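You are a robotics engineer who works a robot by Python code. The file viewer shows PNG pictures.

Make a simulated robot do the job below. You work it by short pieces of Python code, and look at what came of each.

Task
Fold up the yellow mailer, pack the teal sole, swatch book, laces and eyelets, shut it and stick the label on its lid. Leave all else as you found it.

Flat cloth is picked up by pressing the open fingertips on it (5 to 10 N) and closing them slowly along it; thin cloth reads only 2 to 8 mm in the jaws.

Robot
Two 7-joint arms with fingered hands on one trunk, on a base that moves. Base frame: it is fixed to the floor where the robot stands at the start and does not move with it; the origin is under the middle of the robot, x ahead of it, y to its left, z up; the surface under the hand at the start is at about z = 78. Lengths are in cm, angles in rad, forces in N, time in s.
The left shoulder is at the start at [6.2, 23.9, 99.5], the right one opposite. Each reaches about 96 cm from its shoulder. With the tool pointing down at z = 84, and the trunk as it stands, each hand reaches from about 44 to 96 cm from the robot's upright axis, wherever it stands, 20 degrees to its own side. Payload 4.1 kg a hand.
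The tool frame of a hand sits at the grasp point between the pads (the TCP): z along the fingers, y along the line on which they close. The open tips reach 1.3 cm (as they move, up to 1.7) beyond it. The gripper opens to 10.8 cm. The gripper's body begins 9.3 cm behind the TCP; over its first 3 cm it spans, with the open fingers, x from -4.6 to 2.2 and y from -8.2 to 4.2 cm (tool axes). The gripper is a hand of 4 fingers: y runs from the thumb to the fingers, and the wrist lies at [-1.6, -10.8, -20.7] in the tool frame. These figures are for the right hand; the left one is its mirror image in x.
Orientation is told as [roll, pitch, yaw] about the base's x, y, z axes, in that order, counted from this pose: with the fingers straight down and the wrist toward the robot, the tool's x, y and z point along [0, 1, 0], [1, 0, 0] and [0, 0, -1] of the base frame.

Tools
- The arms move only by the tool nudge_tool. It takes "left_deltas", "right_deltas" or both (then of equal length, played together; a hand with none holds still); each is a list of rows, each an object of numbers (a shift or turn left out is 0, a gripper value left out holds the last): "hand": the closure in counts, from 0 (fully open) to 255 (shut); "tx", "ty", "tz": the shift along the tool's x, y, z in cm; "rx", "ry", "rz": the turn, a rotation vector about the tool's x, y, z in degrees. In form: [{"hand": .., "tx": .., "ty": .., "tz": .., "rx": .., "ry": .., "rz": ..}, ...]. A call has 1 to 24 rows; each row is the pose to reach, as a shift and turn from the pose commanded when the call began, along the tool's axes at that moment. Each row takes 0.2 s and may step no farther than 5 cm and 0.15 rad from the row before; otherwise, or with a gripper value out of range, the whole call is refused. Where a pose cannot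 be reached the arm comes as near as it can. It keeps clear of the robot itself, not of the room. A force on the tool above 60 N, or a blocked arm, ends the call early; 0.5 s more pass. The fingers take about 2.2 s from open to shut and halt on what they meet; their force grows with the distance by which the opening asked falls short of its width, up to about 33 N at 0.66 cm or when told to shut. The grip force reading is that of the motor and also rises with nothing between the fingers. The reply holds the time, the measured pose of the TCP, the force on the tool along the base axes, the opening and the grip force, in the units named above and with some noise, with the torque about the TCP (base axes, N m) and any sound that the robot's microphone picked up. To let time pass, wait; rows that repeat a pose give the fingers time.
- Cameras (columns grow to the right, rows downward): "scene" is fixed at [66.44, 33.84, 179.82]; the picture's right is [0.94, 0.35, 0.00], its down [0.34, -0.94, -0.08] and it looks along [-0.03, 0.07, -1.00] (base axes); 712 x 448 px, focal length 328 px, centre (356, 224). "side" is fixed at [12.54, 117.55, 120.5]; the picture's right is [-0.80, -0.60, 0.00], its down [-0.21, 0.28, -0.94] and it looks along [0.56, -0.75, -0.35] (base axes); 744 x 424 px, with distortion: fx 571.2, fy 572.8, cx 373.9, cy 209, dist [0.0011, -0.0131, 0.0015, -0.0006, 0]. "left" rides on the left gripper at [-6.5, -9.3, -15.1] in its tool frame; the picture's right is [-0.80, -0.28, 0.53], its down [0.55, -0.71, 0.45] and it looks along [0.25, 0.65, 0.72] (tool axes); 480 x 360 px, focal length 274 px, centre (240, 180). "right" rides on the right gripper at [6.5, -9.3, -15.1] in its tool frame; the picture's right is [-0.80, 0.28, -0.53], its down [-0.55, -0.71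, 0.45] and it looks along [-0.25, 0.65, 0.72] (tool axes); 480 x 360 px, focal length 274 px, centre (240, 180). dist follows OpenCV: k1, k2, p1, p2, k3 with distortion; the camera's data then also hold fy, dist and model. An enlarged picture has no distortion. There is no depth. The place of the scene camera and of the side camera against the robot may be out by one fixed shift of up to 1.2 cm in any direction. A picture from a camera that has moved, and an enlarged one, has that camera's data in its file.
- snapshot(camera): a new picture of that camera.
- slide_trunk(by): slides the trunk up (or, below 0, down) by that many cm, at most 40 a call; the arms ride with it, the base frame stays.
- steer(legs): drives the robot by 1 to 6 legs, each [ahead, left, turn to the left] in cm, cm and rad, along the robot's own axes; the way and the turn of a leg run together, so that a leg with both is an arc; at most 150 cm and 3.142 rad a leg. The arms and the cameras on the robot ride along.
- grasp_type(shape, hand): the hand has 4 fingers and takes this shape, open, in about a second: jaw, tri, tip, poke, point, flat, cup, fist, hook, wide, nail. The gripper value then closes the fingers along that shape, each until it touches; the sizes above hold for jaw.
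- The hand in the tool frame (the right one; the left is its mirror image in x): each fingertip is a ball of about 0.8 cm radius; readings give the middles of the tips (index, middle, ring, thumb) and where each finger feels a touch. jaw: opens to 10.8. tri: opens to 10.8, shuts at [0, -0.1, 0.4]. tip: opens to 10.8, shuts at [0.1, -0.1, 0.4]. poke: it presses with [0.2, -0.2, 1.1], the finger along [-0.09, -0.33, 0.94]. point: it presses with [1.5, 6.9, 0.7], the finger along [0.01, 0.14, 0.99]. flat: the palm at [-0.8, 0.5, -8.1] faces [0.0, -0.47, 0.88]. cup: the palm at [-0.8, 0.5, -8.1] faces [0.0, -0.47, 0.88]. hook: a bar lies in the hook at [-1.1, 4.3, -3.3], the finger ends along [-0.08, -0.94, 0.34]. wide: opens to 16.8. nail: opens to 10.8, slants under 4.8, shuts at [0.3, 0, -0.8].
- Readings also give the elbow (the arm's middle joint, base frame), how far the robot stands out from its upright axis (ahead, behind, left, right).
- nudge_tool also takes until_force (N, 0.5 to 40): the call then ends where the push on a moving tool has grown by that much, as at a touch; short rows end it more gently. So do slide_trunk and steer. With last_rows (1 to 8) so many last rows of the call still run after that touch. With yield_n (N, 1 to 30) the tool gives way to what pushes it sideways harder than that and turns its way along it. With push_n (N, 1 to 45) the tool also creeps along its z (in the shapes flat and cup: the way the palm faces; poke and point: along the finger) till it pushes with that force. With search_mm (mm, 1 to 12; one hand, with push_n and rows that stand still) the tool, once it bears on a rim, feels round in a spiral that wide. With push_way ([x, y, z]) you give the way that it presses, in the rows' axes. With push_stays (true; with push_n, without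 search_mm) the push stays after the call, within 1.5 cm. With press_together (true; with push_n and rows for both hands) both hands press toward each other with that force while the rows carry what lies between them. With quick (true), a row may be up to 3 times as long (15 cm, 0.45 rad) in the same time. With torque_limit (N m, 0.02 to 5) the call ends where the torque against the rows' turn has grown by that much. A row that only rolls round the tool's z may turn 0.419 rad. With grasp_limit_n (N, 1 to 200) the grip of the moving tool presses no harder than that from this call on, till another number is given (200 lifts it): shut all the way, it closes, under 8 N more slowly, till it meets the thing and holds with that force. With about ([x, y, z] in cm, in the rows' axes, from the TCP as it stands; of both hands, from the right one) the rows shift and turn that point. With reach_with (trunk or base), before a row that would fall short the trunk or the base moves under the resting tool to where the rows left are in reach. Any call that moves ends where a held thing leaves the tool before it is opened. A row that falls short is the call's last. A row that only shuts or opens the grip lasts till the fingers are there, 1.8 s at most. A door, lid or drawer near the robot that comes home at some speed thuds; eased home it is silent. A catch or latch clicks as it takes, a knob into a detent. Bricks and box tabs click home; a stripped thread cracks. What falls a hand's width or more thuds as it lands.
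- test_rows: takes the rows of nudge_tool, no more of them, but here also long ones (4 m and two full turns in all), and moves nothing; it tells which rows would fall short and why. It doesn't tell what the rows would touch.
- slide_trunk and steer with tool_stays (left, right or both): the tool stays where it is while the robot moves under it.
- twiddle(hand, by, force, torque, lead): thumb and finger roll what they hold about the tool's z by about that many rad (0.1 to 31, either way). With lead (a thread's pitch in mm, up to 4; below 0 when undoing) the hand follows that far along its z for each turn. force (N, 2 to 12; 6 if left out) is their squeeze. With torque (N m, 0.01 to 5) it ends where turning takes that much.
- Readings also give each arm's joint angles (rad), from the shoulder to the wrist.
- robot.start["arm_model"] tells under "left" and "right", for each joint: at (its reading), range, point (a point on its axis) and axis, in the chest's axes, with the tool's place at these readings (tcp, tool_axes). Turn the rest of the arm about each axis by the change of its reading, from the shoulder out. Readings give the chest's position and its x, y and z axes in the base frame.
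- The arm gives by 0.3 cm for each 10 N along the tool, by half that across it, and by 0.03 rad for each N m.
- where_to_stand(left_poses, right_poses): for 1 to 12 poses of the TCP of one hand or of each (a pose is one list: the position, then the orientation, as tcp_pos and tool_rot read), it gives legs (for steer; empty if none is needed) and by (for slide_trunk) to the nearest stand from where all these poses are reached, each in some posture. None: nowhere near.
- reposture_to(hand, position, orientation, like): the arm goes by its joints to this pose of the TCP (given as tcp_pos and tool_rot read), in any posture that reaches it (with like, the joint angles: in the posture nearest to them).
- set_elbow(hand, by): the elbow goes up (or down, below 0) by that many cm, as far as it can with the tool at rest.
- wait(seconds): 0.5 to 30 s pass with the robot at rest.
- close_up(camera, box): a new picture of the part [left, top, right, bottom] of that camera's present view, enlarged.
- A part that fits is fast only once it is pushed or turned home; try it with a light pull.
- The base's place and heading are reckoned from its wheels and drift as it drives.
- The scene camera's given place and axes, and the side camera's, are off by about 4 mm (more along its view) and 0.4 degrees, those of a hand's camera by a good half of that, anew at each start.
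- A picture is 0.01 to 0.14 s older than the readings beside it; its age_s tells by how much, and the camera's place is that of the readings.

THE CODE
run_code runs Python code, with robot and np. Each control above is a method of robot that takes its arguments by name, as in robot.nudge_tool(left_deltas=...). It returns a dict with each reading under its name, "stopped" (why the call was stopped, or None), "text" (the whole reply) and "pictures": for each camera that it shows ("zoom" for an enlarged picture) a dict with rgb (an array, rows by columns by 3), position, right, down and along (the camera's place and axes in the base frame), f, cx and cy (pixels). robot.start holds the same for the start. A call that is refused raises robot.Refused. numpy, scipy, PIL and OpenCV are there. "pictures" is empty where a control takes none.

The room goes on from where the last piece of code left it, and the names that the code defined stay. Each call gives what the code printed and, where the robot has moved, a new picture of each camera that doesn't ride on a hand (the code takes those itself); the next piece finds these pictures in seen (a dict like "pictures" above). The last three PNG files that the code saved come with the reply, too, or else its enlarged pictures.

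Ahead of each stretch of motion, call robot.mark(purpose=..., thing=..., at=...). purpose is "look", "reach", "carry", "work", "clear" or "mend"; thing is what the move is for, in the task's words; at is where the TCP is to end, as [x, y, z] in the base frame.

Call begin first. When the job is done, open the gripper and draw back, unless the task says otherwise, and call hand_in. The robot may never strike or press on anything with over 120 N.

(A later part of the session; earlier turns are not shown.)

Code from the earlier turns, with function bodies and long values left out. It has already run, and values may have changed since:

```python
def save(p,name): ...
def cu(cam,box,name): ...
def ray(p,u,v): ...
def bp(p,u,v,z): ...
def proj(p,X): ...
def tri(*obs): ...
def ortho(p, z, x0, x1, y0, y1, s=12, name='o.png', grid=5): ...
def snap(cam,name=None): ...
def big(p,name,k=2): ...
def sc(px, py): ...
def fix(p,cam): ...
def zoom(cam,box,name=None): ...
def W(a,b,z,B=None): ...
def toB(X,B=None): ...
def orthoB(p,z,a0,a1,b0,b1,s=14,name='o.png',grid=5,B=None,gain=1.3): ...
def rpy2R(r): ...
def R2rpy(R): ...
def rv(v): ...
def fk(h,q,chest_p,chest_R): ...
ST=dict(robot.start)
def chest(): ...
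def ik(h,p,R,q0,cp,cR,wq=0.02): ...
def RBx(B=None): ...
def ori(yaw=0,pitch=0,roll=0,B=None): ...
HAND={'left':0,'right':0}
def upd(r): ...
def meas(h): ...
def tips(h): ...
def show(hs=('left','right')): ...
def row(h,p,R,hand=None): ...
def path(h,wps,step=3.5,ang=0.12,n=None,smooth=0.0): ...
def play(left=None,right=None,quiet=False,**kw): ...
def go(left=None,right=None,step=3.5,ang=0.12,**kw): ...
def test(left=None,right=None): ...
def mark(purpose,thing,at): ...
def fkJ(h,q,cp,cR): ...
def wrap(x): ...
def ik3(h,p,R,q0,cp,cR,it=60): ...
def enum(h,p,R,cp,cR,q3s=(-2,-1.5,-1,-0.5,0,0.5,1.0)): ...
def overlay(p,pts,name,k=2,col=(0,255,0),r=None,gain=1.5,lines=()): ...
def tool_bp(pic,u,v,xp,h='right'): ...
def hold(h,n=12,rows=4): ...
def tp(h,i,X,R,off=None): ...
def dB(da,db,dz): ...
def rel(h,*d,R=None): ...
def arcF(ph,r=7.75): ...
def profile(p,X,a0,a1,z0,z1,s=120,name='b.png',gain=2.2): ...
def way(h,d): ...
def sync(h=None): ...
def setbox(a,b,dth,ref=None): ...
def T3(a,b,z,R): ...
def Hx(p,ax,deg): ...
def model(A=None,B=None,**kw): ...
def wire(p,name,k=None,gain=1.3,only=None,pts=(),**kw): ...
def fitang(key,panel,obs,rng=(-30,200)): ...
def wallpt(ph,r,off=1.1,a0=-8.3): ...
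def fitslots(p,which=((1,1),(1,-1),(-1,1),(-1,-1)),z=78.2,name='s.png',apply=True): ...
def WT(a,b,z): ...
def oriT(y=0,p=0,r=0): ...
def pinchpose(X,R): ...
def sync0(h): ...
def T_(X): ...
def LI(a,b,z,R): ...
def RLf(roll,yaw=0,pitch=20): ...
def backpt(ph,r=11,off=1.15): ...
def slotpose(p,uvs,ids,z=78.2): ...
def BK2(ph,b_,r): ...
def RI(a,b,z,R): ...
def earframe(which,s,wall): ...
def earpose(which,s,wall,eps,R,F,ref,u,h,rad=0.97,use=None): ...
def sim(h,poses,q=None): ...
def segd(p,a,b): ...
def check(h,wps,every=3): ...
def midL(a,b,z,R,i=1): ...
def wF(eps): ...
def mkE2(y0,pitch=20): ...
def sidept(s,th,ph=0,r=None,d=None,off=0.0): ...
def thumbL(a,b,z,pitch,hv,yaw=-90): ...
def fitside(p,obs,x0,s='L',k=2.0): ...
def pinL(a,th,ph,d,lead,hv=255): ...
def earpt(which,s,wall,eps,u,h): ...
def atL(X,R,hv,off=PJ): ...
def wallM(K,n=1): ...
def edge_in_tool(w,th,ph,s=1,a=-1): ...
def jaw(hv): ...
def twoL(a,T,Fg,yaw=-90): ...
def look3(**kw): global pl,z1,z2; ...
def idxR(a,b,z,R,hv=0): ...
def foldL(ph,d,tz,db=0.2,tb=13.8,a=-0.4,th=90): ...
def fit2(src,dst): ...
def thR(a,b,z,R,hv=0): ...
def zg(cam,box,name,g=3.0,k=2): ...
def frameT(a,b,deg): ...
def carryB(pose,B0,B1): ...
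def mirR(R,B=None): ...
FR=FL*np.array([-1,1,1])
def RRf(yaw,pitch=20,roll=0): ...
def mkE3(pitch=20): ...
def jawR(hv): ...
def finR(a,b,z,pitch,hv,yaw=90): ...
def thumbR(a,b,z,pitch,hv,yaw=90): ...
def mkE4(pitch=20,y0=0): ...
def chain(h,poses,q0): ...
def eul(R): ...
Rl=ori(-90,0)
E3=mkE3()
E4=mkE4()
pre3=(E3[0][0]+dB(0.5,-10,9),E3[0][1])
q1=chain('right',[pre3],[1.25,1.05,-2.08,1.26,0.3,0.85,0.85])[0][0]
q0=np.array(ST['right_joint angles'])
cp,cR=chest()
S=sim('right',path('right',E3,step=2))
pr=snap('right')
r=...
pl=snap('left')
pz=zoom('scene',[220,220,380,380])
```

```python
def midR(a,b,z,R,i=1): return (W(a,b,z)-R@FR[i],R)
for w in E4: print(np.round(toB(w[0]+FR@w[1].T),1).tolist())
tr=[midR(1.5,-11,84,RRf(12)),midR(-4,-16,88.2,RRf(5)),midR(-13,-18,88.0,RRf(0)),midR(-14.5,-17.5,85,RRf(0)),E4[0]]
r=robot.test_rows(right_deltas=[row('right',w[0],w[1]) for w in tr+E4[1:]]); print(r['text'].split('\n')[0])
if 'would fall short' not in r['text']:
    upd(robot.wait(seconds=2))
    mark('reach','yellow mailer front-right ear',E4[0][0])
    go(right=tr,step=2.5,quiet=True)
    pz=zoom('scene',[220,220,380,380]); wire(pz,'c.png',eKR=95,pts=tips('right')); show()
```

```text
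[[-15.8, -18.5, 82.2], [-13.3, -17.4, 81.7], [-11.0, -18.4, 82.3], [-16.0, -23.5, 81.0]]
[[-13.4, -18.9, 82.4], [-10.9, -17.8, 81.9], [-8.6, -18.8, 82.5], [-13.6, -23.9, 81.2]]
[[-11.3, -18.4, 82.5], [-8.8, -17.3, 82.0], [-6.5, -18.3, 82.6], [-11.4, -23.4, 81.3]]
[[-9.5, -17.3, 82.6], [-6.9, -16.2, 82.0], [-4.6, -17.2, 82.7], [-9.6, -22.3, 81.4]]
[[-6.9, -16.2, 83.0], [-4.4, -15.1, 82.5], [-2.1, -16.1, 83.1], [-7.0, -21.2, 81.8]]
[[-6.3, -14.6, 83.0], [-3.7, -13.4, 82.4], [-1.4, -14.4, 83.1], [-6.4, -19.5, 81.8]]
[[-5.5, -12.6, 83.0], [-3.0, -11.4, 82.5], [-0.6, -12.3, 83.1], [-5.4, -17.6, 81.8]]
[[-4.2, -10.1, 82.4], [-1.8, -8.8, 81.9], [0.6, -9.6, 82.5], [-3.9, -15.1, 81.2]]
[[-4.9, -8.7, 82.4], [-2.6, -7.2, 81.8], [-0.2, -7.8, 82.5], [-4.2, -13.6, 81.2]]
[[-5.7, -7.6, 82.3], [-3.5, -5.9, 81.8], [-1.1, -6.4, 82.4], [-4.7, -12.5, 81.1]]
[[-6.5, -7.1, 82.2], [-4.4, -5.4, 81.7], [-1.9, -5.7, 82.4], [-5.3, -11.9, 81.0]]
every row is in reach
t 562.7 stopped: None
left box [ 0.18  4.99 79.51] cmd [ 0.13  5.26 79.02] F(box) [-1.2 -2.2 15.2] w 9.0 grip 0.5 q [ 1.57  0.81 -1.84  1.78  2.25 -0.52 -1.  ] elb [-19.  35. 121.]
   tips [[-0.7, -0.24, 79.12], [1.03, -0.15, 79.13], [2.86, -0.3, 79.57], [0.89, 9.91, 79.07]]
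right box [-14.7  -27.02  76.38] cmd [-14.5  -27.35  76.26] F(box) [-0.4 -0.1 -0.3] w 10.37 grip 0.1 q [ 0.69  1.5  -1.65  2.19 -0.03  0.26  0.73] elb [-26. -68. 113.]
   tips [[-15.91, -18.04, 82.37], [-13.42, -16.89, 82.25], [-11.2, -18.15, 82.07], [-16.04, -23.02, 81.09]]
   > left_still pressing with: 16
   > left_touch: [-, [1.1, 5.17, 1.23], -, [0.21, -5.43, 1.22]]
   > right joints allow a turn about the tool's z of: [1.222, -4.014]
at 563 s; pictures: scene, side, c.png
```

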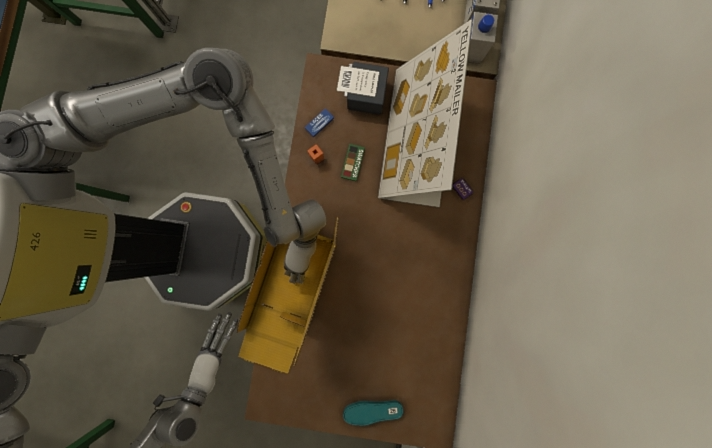

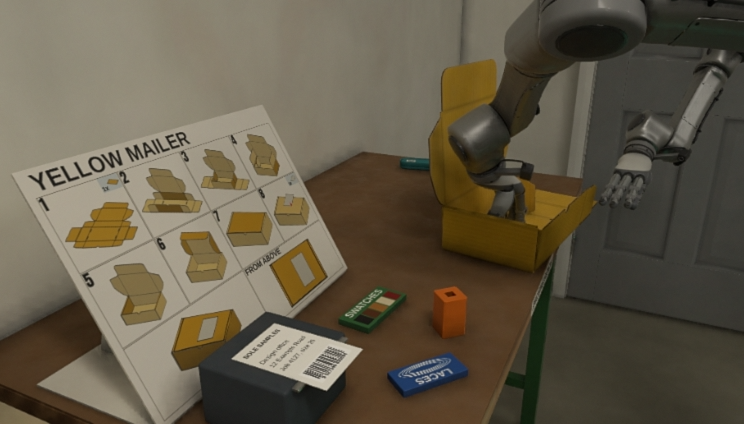

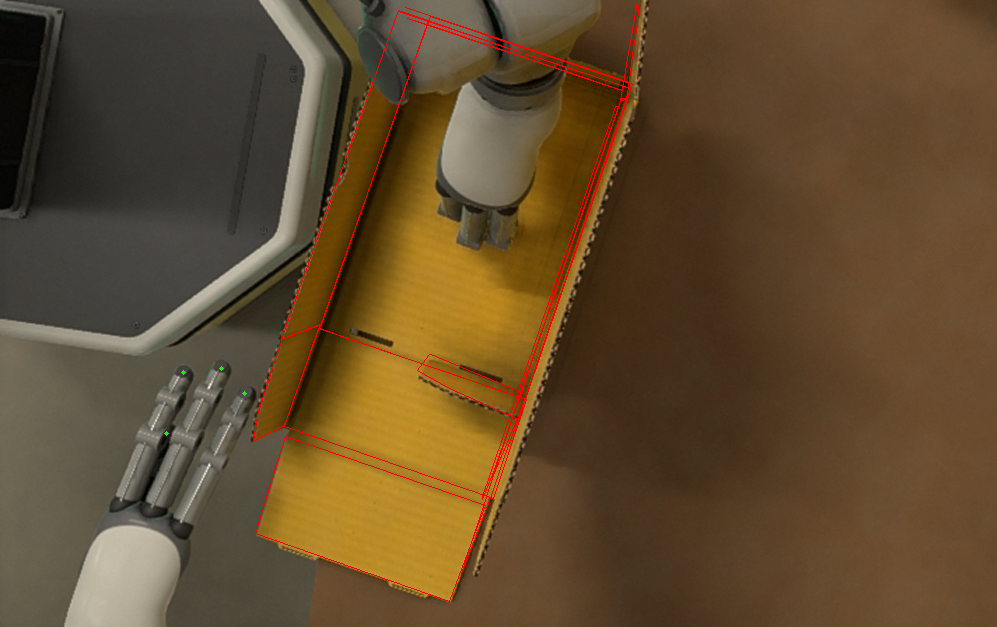

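```python
FR=np.array([[1.3,10.25,-2.35],[-1.2,11.4,-1.95],[-3.47,10.55,-2.55],[1.4,5.3,-3.1]])
E4=[earpose('F',-1,87,eps,RRf(yaw,20),FR,ref,u,h) for eps,yaw,ref,u,h in [(10,0,2,6.3,4.4),(30,0,2,6.2,4.4),(50,0,2,6.2,4.3),(70,0,1,4.8,4.1),(90,2,1,4.6,4.1),(110,4,0,2.5,4.5),(128,4,0,3.3,4.5),(145,2,0,4.4,4.4),(158,-1,0,5.3,4.3),(167,-3,0,5.7,4.2)]]
for w in E4: print(np.round(toB(w[0]+FR@w[1].T),1).tolist())
mark('work','yellow mailer front-right ear',E4[-1][0])
r=go(right=E4[:7],step=1.3,ang=0.06)
pl=snap('left'); wire(pl,'a.png',pts=tips('right'),eFR=128,eKR=94)
if np.linalg.norm(ST['right_contact_force'])<8:
    r=go(right=E4[7:],step=0.7,ang=0.04,until_force=10)
pl=snap('left'); wire(pl,'b.png',pts=tips('right'),eFR=165,eKR=94)
pz=zoom('scene',[220,220,380,380]); wire(pz,'c.png',eFR=165,eKR=94)
```

```text
[[-13.3, -19.0, 82.2], [-10.8, -17.8, 82.2], [-8.5, -18.8, 82.5], [-13.4, -23.9, 81.2]]
[[-11.2, -18.5, 82.3], [-8.7, -17.3, 82.3], [-6.4, -18.3, 82.6], [-11.3, -23.4, 81.3]]
[[-9.3, -17.4, 82.3], [-6.8, -16.2, 82.3], [-4.6, -17.2, 82.6], [-9.4, -22.3, 81.3]]
[[-7.0, -16.2, 82.4], [-4.5, -15.0, 82.4], [-2.2, -16.0, 82.7], [-7.1, -21.1, 81.4]]
[[-6.6, -14.5, 82.4], [-4.1, -13.4, 82.4], [-1.8, -14.5, 82.7], [-6.9, -19.5, 81.4]]
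[[-6.0, -12.6, 82.7], [-3.4, -11.6, 82.8], [-1.2, -12.7, 83.0], [-6.4, -17.5, 81.7]]
[[-5.5, -11.2, 82.8], [-2.9, -10.1, 82.8], [-0.7, -11.3, 83.1], [-5.9, -16.1, 81.8]]
[[-5.4, -9.4, 82.7], [-2.8, -8.3, 82.7], [-0.6, -9.4, 83.0], [-5.6, -14.3, 81.7]]
[[-5.8, -7.9, 82.5], [-3.3, -6.6, 82.6], [-1.0, -7.6, 82.8], [-5.8, -12.8, 81.6]]
[[-6.4, -7.1, 82.4], [-4.0, -5.8, 82.4], [-1.7, -6.7, 82.7], [-6.3, -12.0, 81.4]]
t 565.4 stopped: None
right box [ -4.78 -19.82  77.16] cmd [ -4.81 -20.08  77.05] F(box) [-0.  -1.   0.1] w 10.37 grip 0.1 q [ 0.92  1.29 -1.7   2.02  0.03  0.19  0.91] elb [-18. -63. 111.]
   tips [[-5.3, -11.05, 83.25], [-2.78, -9.84, 83.08], [-0.62, -11.1, 83.28], [-5.84, -15.75, 81.89]]
   > left_still pressing with: 16
   > left_touch: [-, [1.03, 5.18, 1.23], -, [0.26, -5.64, 1.22]]
   > right_touch: [[1.67, 11.19, -2.41], -, -, -]
   > right joints allow a turn about the tool's z of: [2.269, -4.538]
t 567.5 stopped: None
right box [ -4.7  -15.67  76.76] cmd [ -4.69 -15.86  76.7 ] F(box) [-0.1 -0.1  0.1] w 10.37 grip 0.0 q [ 1.06  1.18 -1.8   1.95  0.01  0.25  0.94] elb [-14. -59. 111.]
   tips [[-6.33, -6.82, 82.84], [-3.91, -5.5, 82.64], [-1.61, -6.48, 82.84], [-6.23, -11.74, 81.47]]
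   > left_still pressing with: 16
   > left_touch: [-, [1.12, 5.27, 1.19], -, [0.27, -5.59, 1.22]]
   > right_touch: [[1.78, 11.16, -2.63], -, -, -]
   > right joints allow a turn about the tool's z of: [2.793, -4.538]
at 568 s; pictures: scene, side, a.png, b.png, c.png
```

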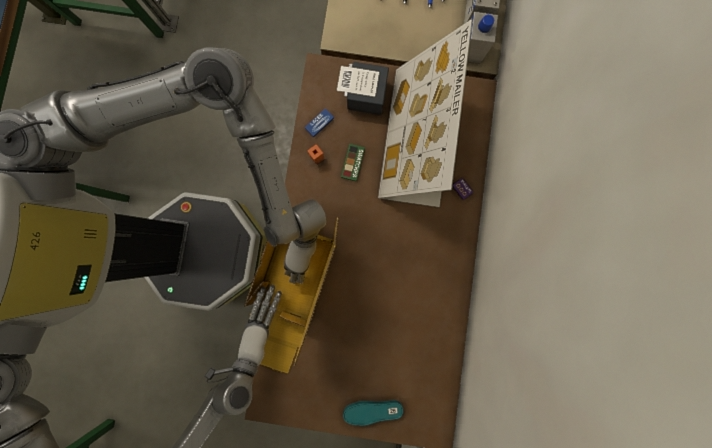

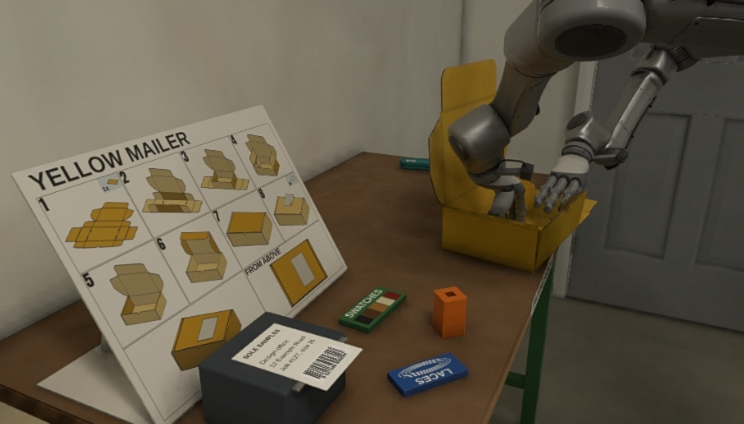

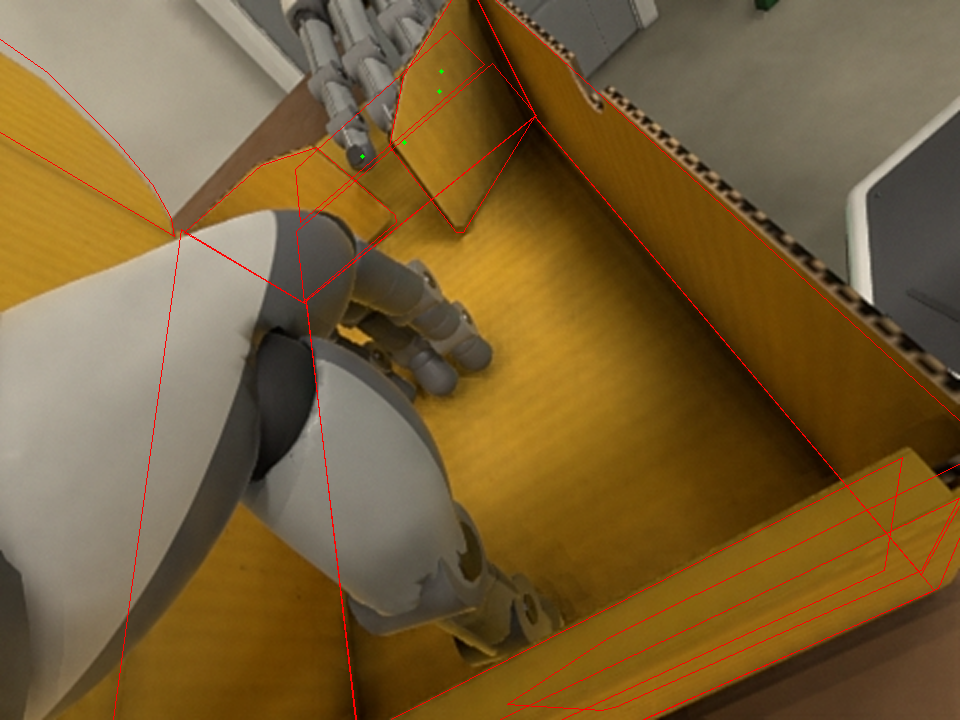

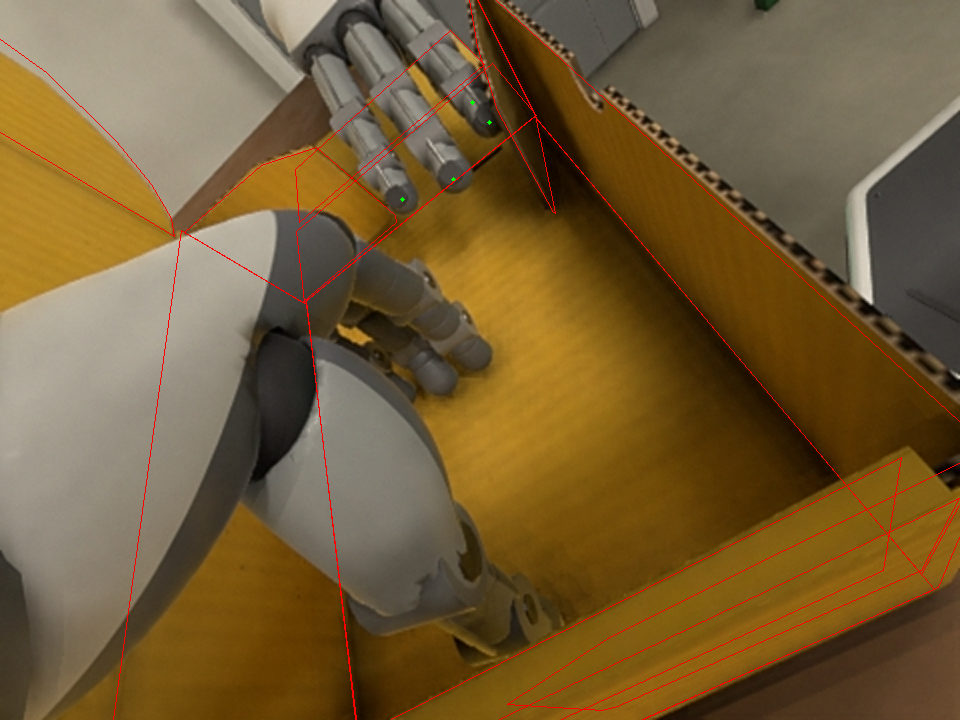

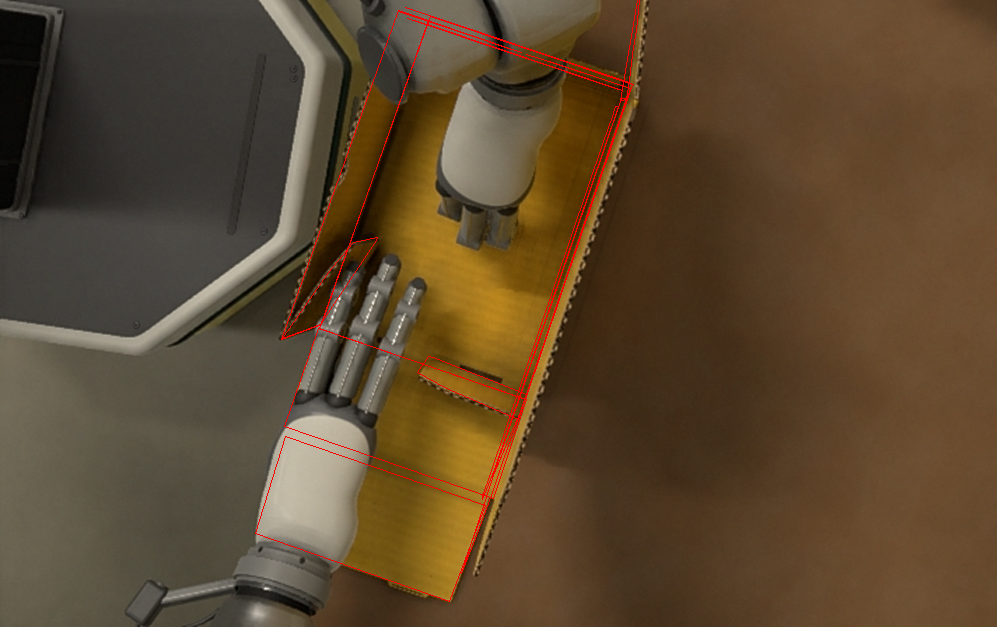

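```python
out=[midR(-3.8,-10,82.6,RRf(0)),midR(-4.5,-18,85.5,RRf(-3,24)),(W(-8,-35,84),ori(82,35))]
def arcR(a,th,ph,d,off,pitch,hv,yaw=90):
    b,z=sidept(-1,th,ph,d=d,off=off); return finR(a,b,z,pitch,hv,yaw)
P0=[finR(-8,-32,79.5,52,100,80),finR(-7.3,-31.2,76.3,55,100,80)]
P1=[finR(-7,-27.2,76.4,55,100,80),arcR(-7,10,0,5.6,1.6,55,100,80),arcR(-7,20,0,5.4,1.3,55,100,80),arcR(-6.8,32,0,5.3,1.0,55,100,81)]
P2=[arcR(-5.8,45,0,5.2,.95,53,100,84),arcR(-3.5,60,0,5.1,.95,51,100,87),arcR(-1,75,0,5,.95,49,100,90),arcR(1.0,90,0,5,.95,47,100,90),arcR(1.5,91,20,5,.93,44,100),arcR(1.5,91,40,5,.93,40,100)]
for w in P0+P1+P2:
    t,f=jawR(w[2]); print('fin',np.round(toB(w[0]+w[1]@f),1),'ring TAB',T_(w[0]+w[1]@(f+[-2.8,0,-.4])),'thumb',T_(w[0]+w[1]@t),'wrist',T_(w[0]+w[1]@np.array([-1.6,-10.8,-20.7])))
r=robot.test_rows(right_deltas=[row('right',w[0],w[1]) for w in out+P0+P1+P2]); print(r['text'].split('\n')[0])
if 'would fall short' not in r['text']:
    upd(robot.wait(seconds=2))
    mark('reach','yellow mailer right side flap',P0[-1][0])
    go(right=out,step=2.5,quiet=True)
    r=robot.grasp_type(shape='jaw',hand='right'); upd(r); HAND['right']=0
    go(right=P0,step=1.6,ang=0.08)
    pr=snap('right'); wire(pr,'b.png',pts=tips('right'),eFR=94,eKR=94)
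    pz=zoom('scene',[220,250,380,410]); wire(pz,'c.png',eKR=94,eFR=94,pts=tips('right'))
```

```text
fin [ -8.  -32.   79.5] ring TAB [-20.41 -29.38  79.75] thumb [-24.25 -33.02  73.19] wrist [-30.26 -52.92  80.78]
fin [ -7.3 -31.2  76.3] ring TAB [-19.59 -28.72  76.53] thumb [-23.31 -32.03  69.73] wrist [-29.44 -52.28  76.22]
fin [ -7.  -27.2  76.4] ring TAB [-18.6  -24.84  76.63] thumb [-22.32 -28.15  69.83] wrist [-28.45 -48.4   76.32]
fin [ -7.  -27.1  79. ] ring TAB [-18.57 -24.7   79.21] thumb [-22.29 -28.01  72.41] wrist [-28.43 -48.26  78.9 ]
fin [ -7.  -26.4  81.6] ring TAB [-18.46 -24.05  81.88] thumb [-22.18 -27.36  75.08] wrist [-28.31 -47.61  81.57]
fin [ -6.8 -25.1  84.6] ring TAB [-18.02 -22.78  84.82] thumb [-21.68 -26.16  78.02] wrist [-27.46 -46.51  84.51]
fin [ -5.8 -23.2  87.2] ring TAB [-16.64 -20.96  87.39] thumb [-20.19 -24.75  80.75] wrist [-24.83 -45.15  87.98]
fin [ -3.5 -20.5  89.4] ring TAB [-13.85 -18.51  89.7 ] thumb [-17.24 -22.7   83.22] wrist [-20.75 -43.06  91.17]
fin [ -1.  -17.3  90.9] ring TAB [-10.78 -15.62  91.2 ] thumb [-13.99 -20.2   84.9 ] wrist [-16.37 -40.43  93.57]
fin [  1.  -13.8  91.6] ring TAB [ -8.2  -12.54  91.92] thumb [-11.45 -17.33  85.8 ] wrist [-13.78 -37.25  95.17]
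fin [  1.5 -11.7  91.6] ring TAB [ -7.34 -10.5   91.92] thumb [-10.64 -15.6   86.09] wrist [-12.88 -35.01  96.49]
fin [ 1.5 -9.9 91. ] ring TAB [-7.03 -8.73 91.29] thumb [-10.39 -14.22  85.86] wrist [-12.5  -32.87  97.6 ]
every row is in reach
t 574.7 stopped: None
right box [ -7.79 -33.62  73.16] cmd [ -7.77 -33.84  73.2 ] F(box) [ 0.4 -0.5 -0.5] w 6.57 grip 0.0 q [ 0.46  1.32 -1.59  1.67  0.53  1.12  0.21] elb [-27. -67. 104.]
   tips [[-8.07, -30.9, 76.15], [-6.26, -31.27, 76.21], [-4.7, -31.78, 76.52], [-7.81, -35.69, 69.71]]
   > left_still pressing with: 16
   > left_touch: [-, [1.11, 5.24, 1.23], -, [0.13, -5.63, 1.18]]
   > right joints allow a turn about the tool's z of: [1.92, -4.014]
at 575 s; pictures: scene, side, b.png, c.png
```

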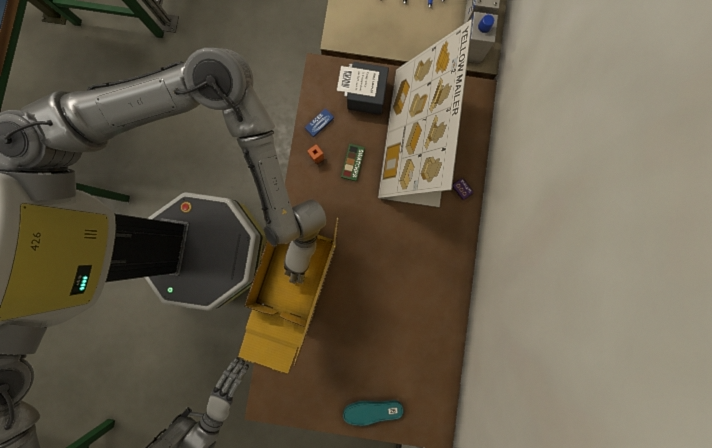

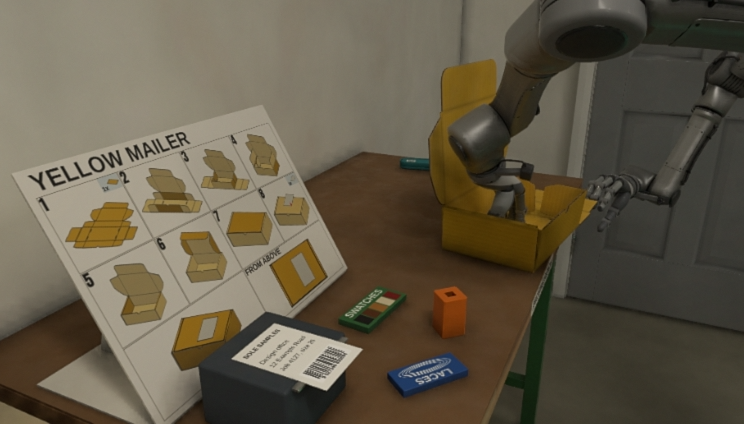

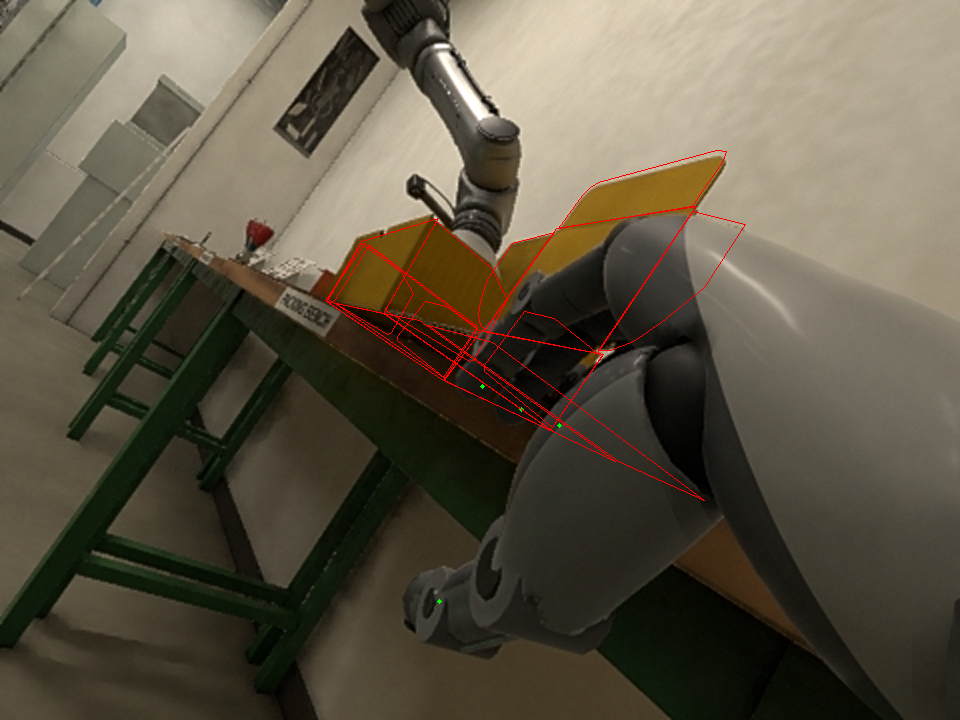

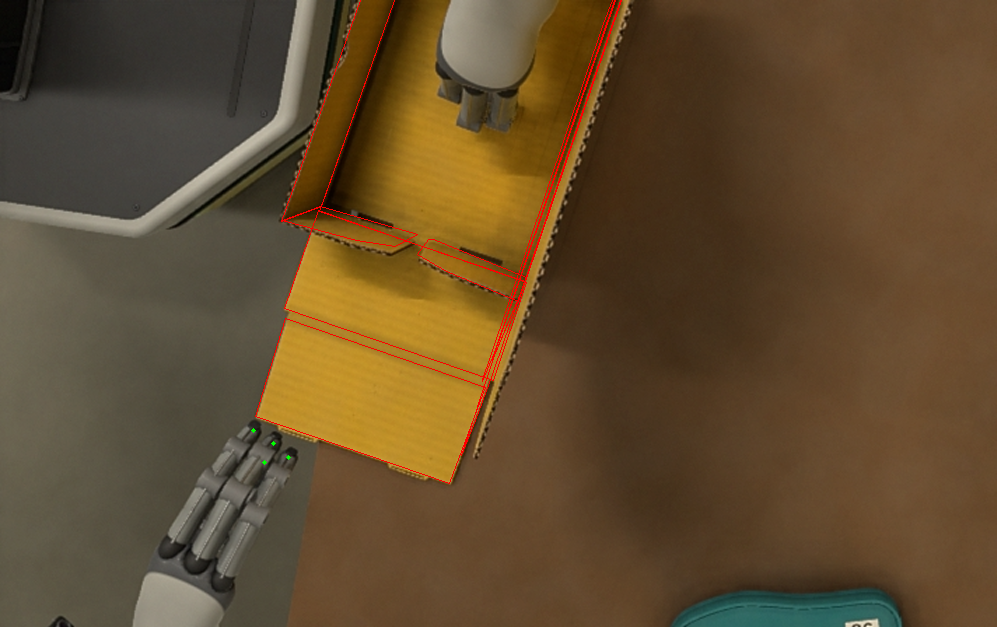

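```python
P1=[finR(-7.1,-30,75.4,55,100,80),finR(-7,-27.0,75.4,55,100,80),arcR(-7,10,0,5.4,1.6,55,100,80),arcR(-7,20,0,5.3,1.3,55,100,80),arcR(-6.8,32,0,5.2,1.0,55,100,81)]
mark('work','yellow mailer right side wall',P2[3][0])
r=go(right=P1,step=1.0,ang=0.06)
pl=snap('left'); wire(pl,'a.png',pts=tips('right'),eFR=88,eKR=93,sR=32)
pr=snap('right'); wire(pr,'b.png',pts=tips('right'),eFR=88,eKR=93,sR=32)
```

```text
t 578.0 stopped: None
right box [ -7.34 -27.61  81.41] cmd [ -7.22 -27.69  81.44] F(box) [-0.  -0.6 -0.5] w 6.67 grip 0.0 q [ 0.53  1.42 -1.51  1.98  0.58  0.89  0.22] elb [-27. -68. 109.]
   tips [[-7.65, -24.89, 84.39], [-5.92, -25.16, 84.58], [-4.27, -25.72, 84.76], [-7.36, -29.76, 77.83]]
   > left_still pressing with: 16
   > left_touch: [-, [1.13, 5.23, 1.25], -, [0.13, -5.63, 1.21]]
   > right_touch: [-, [-0.81, 6.49, -1.73], -, -]
   > right joints allow a turn about the tool's z of: [1.745, -4.189]
at 578 s; pictures: scene, side, a.png, b.png
```

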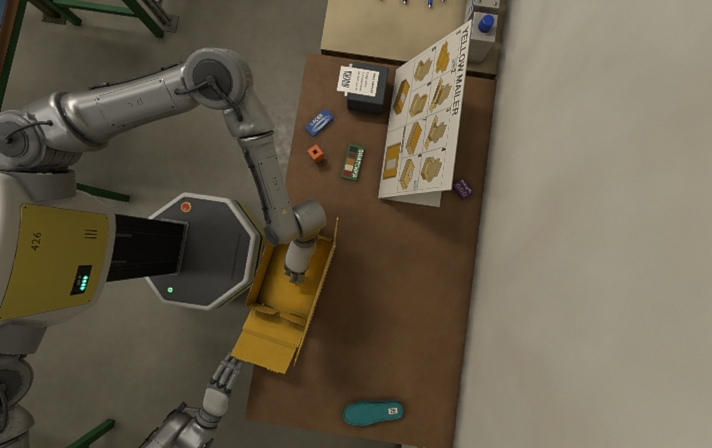

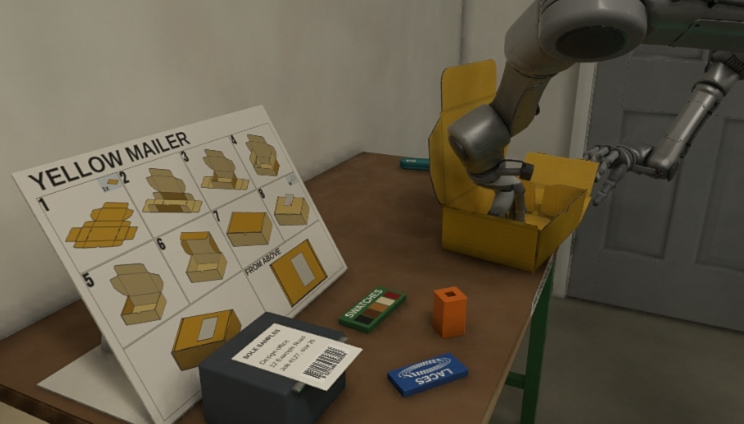

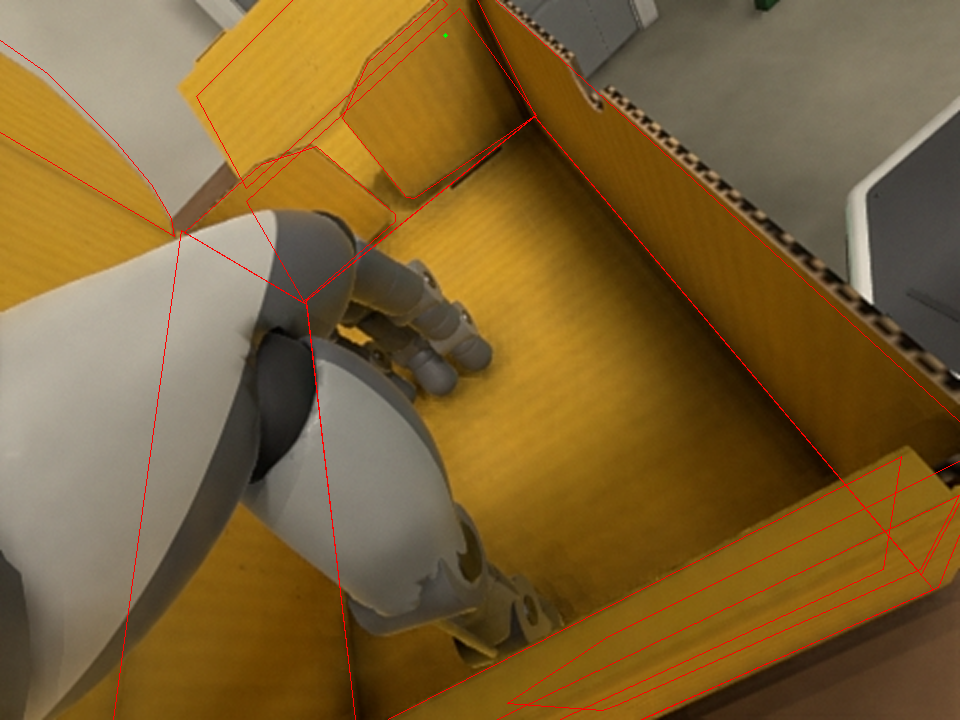

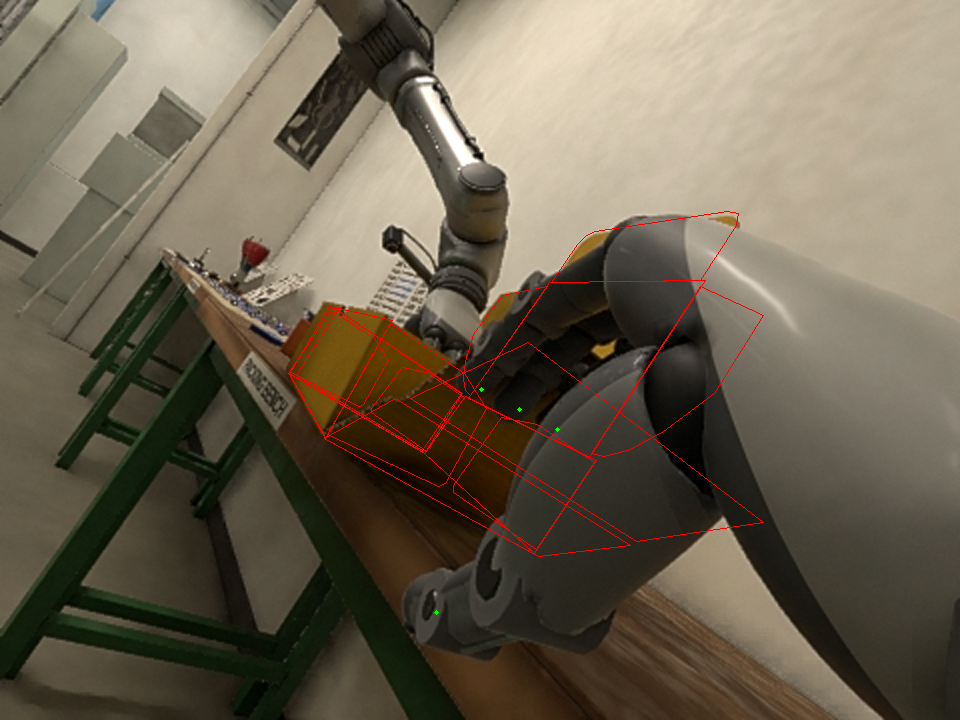

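```python
P2=[arcR(-6.6,45,0,5.0,1.0,55,100,83),arcR(-6.0,60,0,4.9,1.0,55,100,86),arcR(-4.2,75,0,4.9,.95,52,100,90),arcR(-1.2,90,0,4.9,.95,48,100,90),arcR(0.6,91,20,4.9,.93,44,100),arcR(1.5,91,40,5,.93,40,100)]
r=go(right=P2[:4],step=1.0,ang=0.06)
pd=zg('side',[440,100,640,260],'a.png',g=1.6,k=1)
if np.linalg.norm(ST['right_contact_force'])<6:
    r=go(right=P2[4:],step=0.6,ang=0.04,until_force=12)
pl=snap('left'); wire(pl,'b.png',pts=tips('right'),eFR=90,eKR=93,sR=91,iR=40)
pr=snap('right'); wire(pr,'c.png',pts=tips('right'),only=['sR','iR','F'],sR=91,iR=40)
```

```text
t 581.8 stopped: None
right box [ -1.13 -16.82  88.92] cmd [ -1.2  -16.84  88.8 ] F(box) [-0.4 -0.8  0.3] w 6.65 grip 0.0 q [ 0.92  1.31 -1.56  1.98  0.46  0.64  0.58] elb [-18. -63. 111.]
   tips [[-2.04, -13.85, 91.68], [-0.09, -13.9, 91.6], [1.6, -14.08, 91.97], [-0.8, -19.36, 85.63]]
   > left_still pressing with: 16
   > left_touch: [-, [1.13, 5.2, 1.25], -, [0.2, -5.56, 1.22]]
   > right_touch: [[0.66, 4.38, 1.26], -, -, -]
   > right joints allow a turn about the tool's z of: [0.524, -6.283]
t 584.1 stopped: None
right box [  1.52 -13.17  88.83] cmd [  1.5  -13.28  88.68] F(box) [-1.3 -1.9  2.1] w 6.59 grip 0.1 q [ 1.07  1.23 -1.63  1.94  0.41  0.49  0.71] elb [-15. -60. 112.]
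   tips [[0.7, -9.94, 91.09], [2.55, -9.91, 91.09], [4.24, -10.04, 91.48], [1.85, -16.15, 85.92]]
   > left_still pressing with: 16
   > left_touch: [-, [1.08, 5.25, 1.24], -, [0.19, -5.66, 1.12]]
   > right_touch: [[1.29, 4.15, 1.31], -, -, -]
   > right joints allow a turn about the tool's z of: [2.967, -6.283]
at 584 s; pictures: scene, side, a.png, b.png, c.png
```

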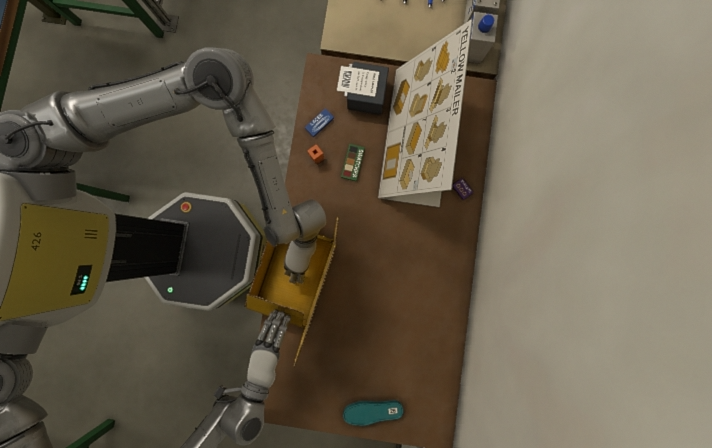

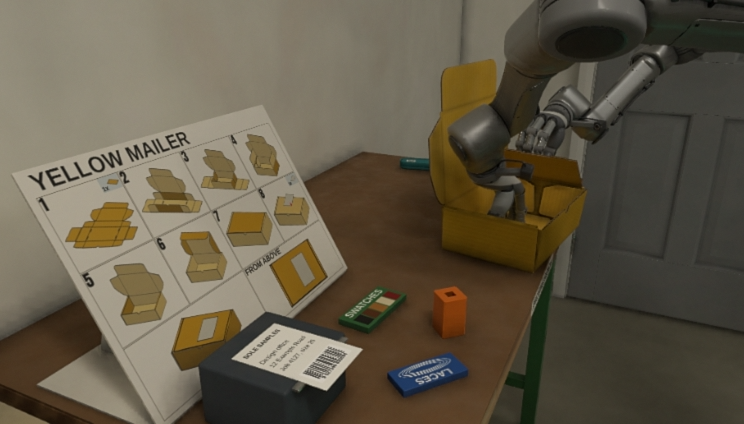

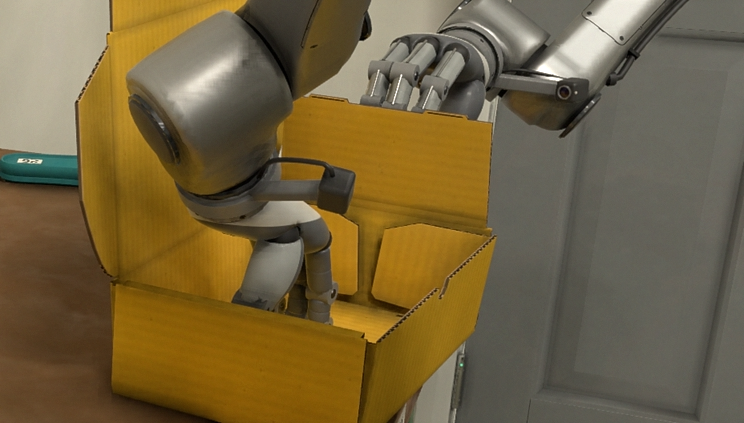

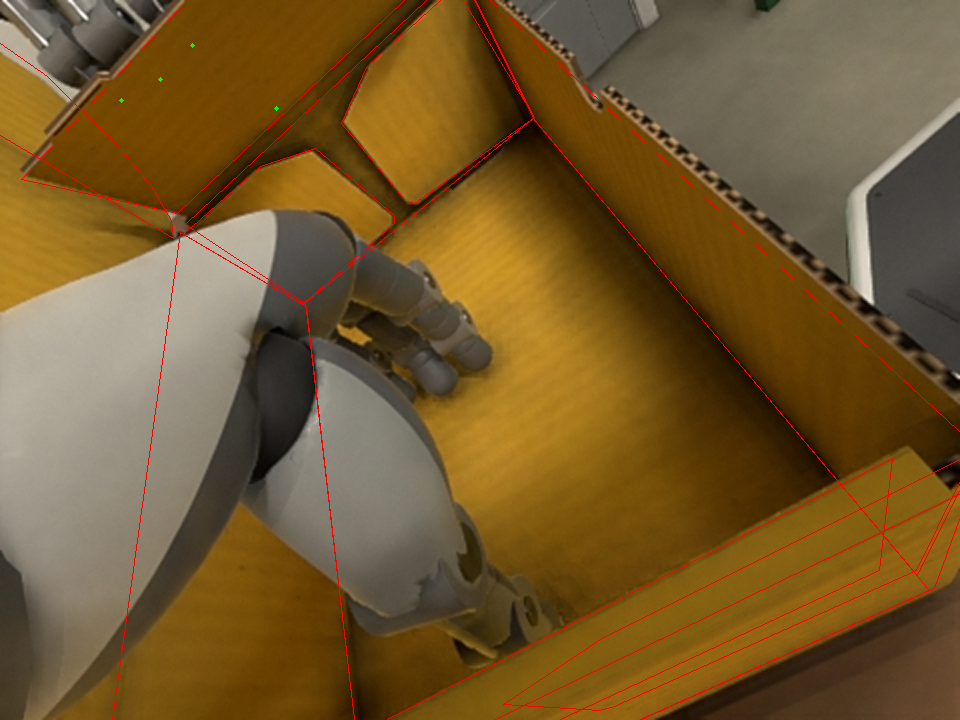

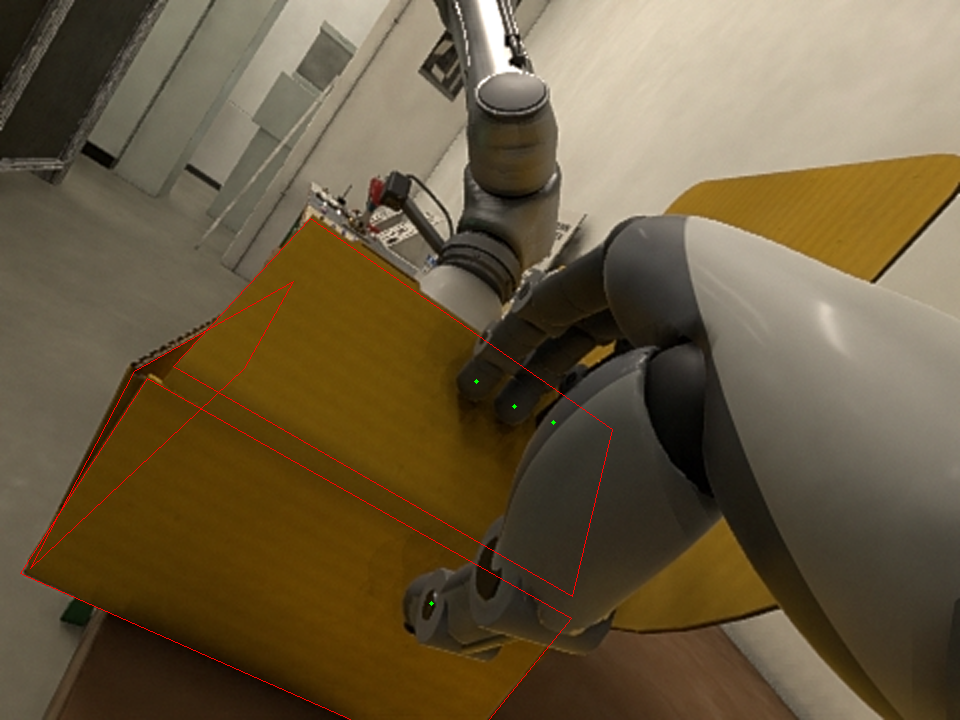

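```python
def twoR(a,T,Fg):
    d=np.array(Fg)-np.array(T); w=np.linalg.norm(d); p=np.degrees(np.arctan2(d[1],d[0])); hv=float(np.clip(255*(12.1-w)/10.25,0,255))
    return thumbR(a-0.72*(1-hv/255),T[0],T[1],p,hv)
def foldR(ph,d,tz,tb=-13.8,a=1.5,th=90.5): return twoR(a,(tb,tz),sidept(-1,th,ph,d=d,off=0.93))
P3=[arcR(1.5,91,60,5,.93,36,104),foldR(80,5,84.4,-14.0),foldR(100,5,84.1),foldR(120,4.9,83.5)]
for w in P3:
    t,f=jawR(w[2]); print('fin',np.round(toB(w[0]+w[1]@f),1),'thumb',np.round(toB(w[0]+w[1]@t),1),round(w[2]))
r=robot.test_rows(right_deltas=[row('right',w[0],w[1]) for w in P3]); print(r['text'].split('\n')[0])
mark('work','yellow mailer right inner wall',P3[-1][0])
r=go(right=P3,step=0.55,ang=0.035,until_force=14)
pd=zg('side',[440,100,640,260],'a.png',g=1.6,k=1)
pl=snap('left'); wire(pl,'b.png',pts=tips('right'),eFR=90,eKR=93,sR=90.5,iR=120)
pr=snap('right'); wire(pr,'c.png',pts=tips('right'),only=['sR','iR','F'],sR=90.5,iR=120)
```

```text
fin [ 1.5 -8.4 89.8] thumb [  1.9 -14.9  85.2] 104
fin [ 0.7 -7.5 88.1] thumb [  1.1 -14.   84.4] 114
fin [ 0.8 -7.1 86.3] thumb [  1.1 -13.8  84.1] 126
fin [ 0.9 -7.5 84.5] thumb [  1.2 -13.8  83.5] 141
every row is in reach
t 588.1 stopped: None
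right box [  0.93 -10.55  84.55] cmd [  0.86 -10.69  84.38] F(box) [ 0.1 -0.6  5.6] w 4.95 grip 0.0 q [ 1.61  1.05 -2.16  1.98  0.3   0.14  1.04] elb [ -9. -50. 123.]
   tips [[0.22, -7.43, 84.82], [1.93, -7.29, 84.87], [3.65, -7.36, 84.98], [1.1, -13.44, 83.88]]
   > left_still pressing with: 16
   > left_touch: [-, [1.12, 5.18, 1.16], -, [0.19, -5.58, 1.17]]
   > right_touch: [[0.93, 2.83, 0.98], [-0.99, 3.13, 1.22], -, [-0.17, -2.25, 0.44]]
   > right joints allow a turn about the tool's z of: [2.618, -6.283]
at 588 s; pictures: scene, side, a.png, b.png, c.png
```

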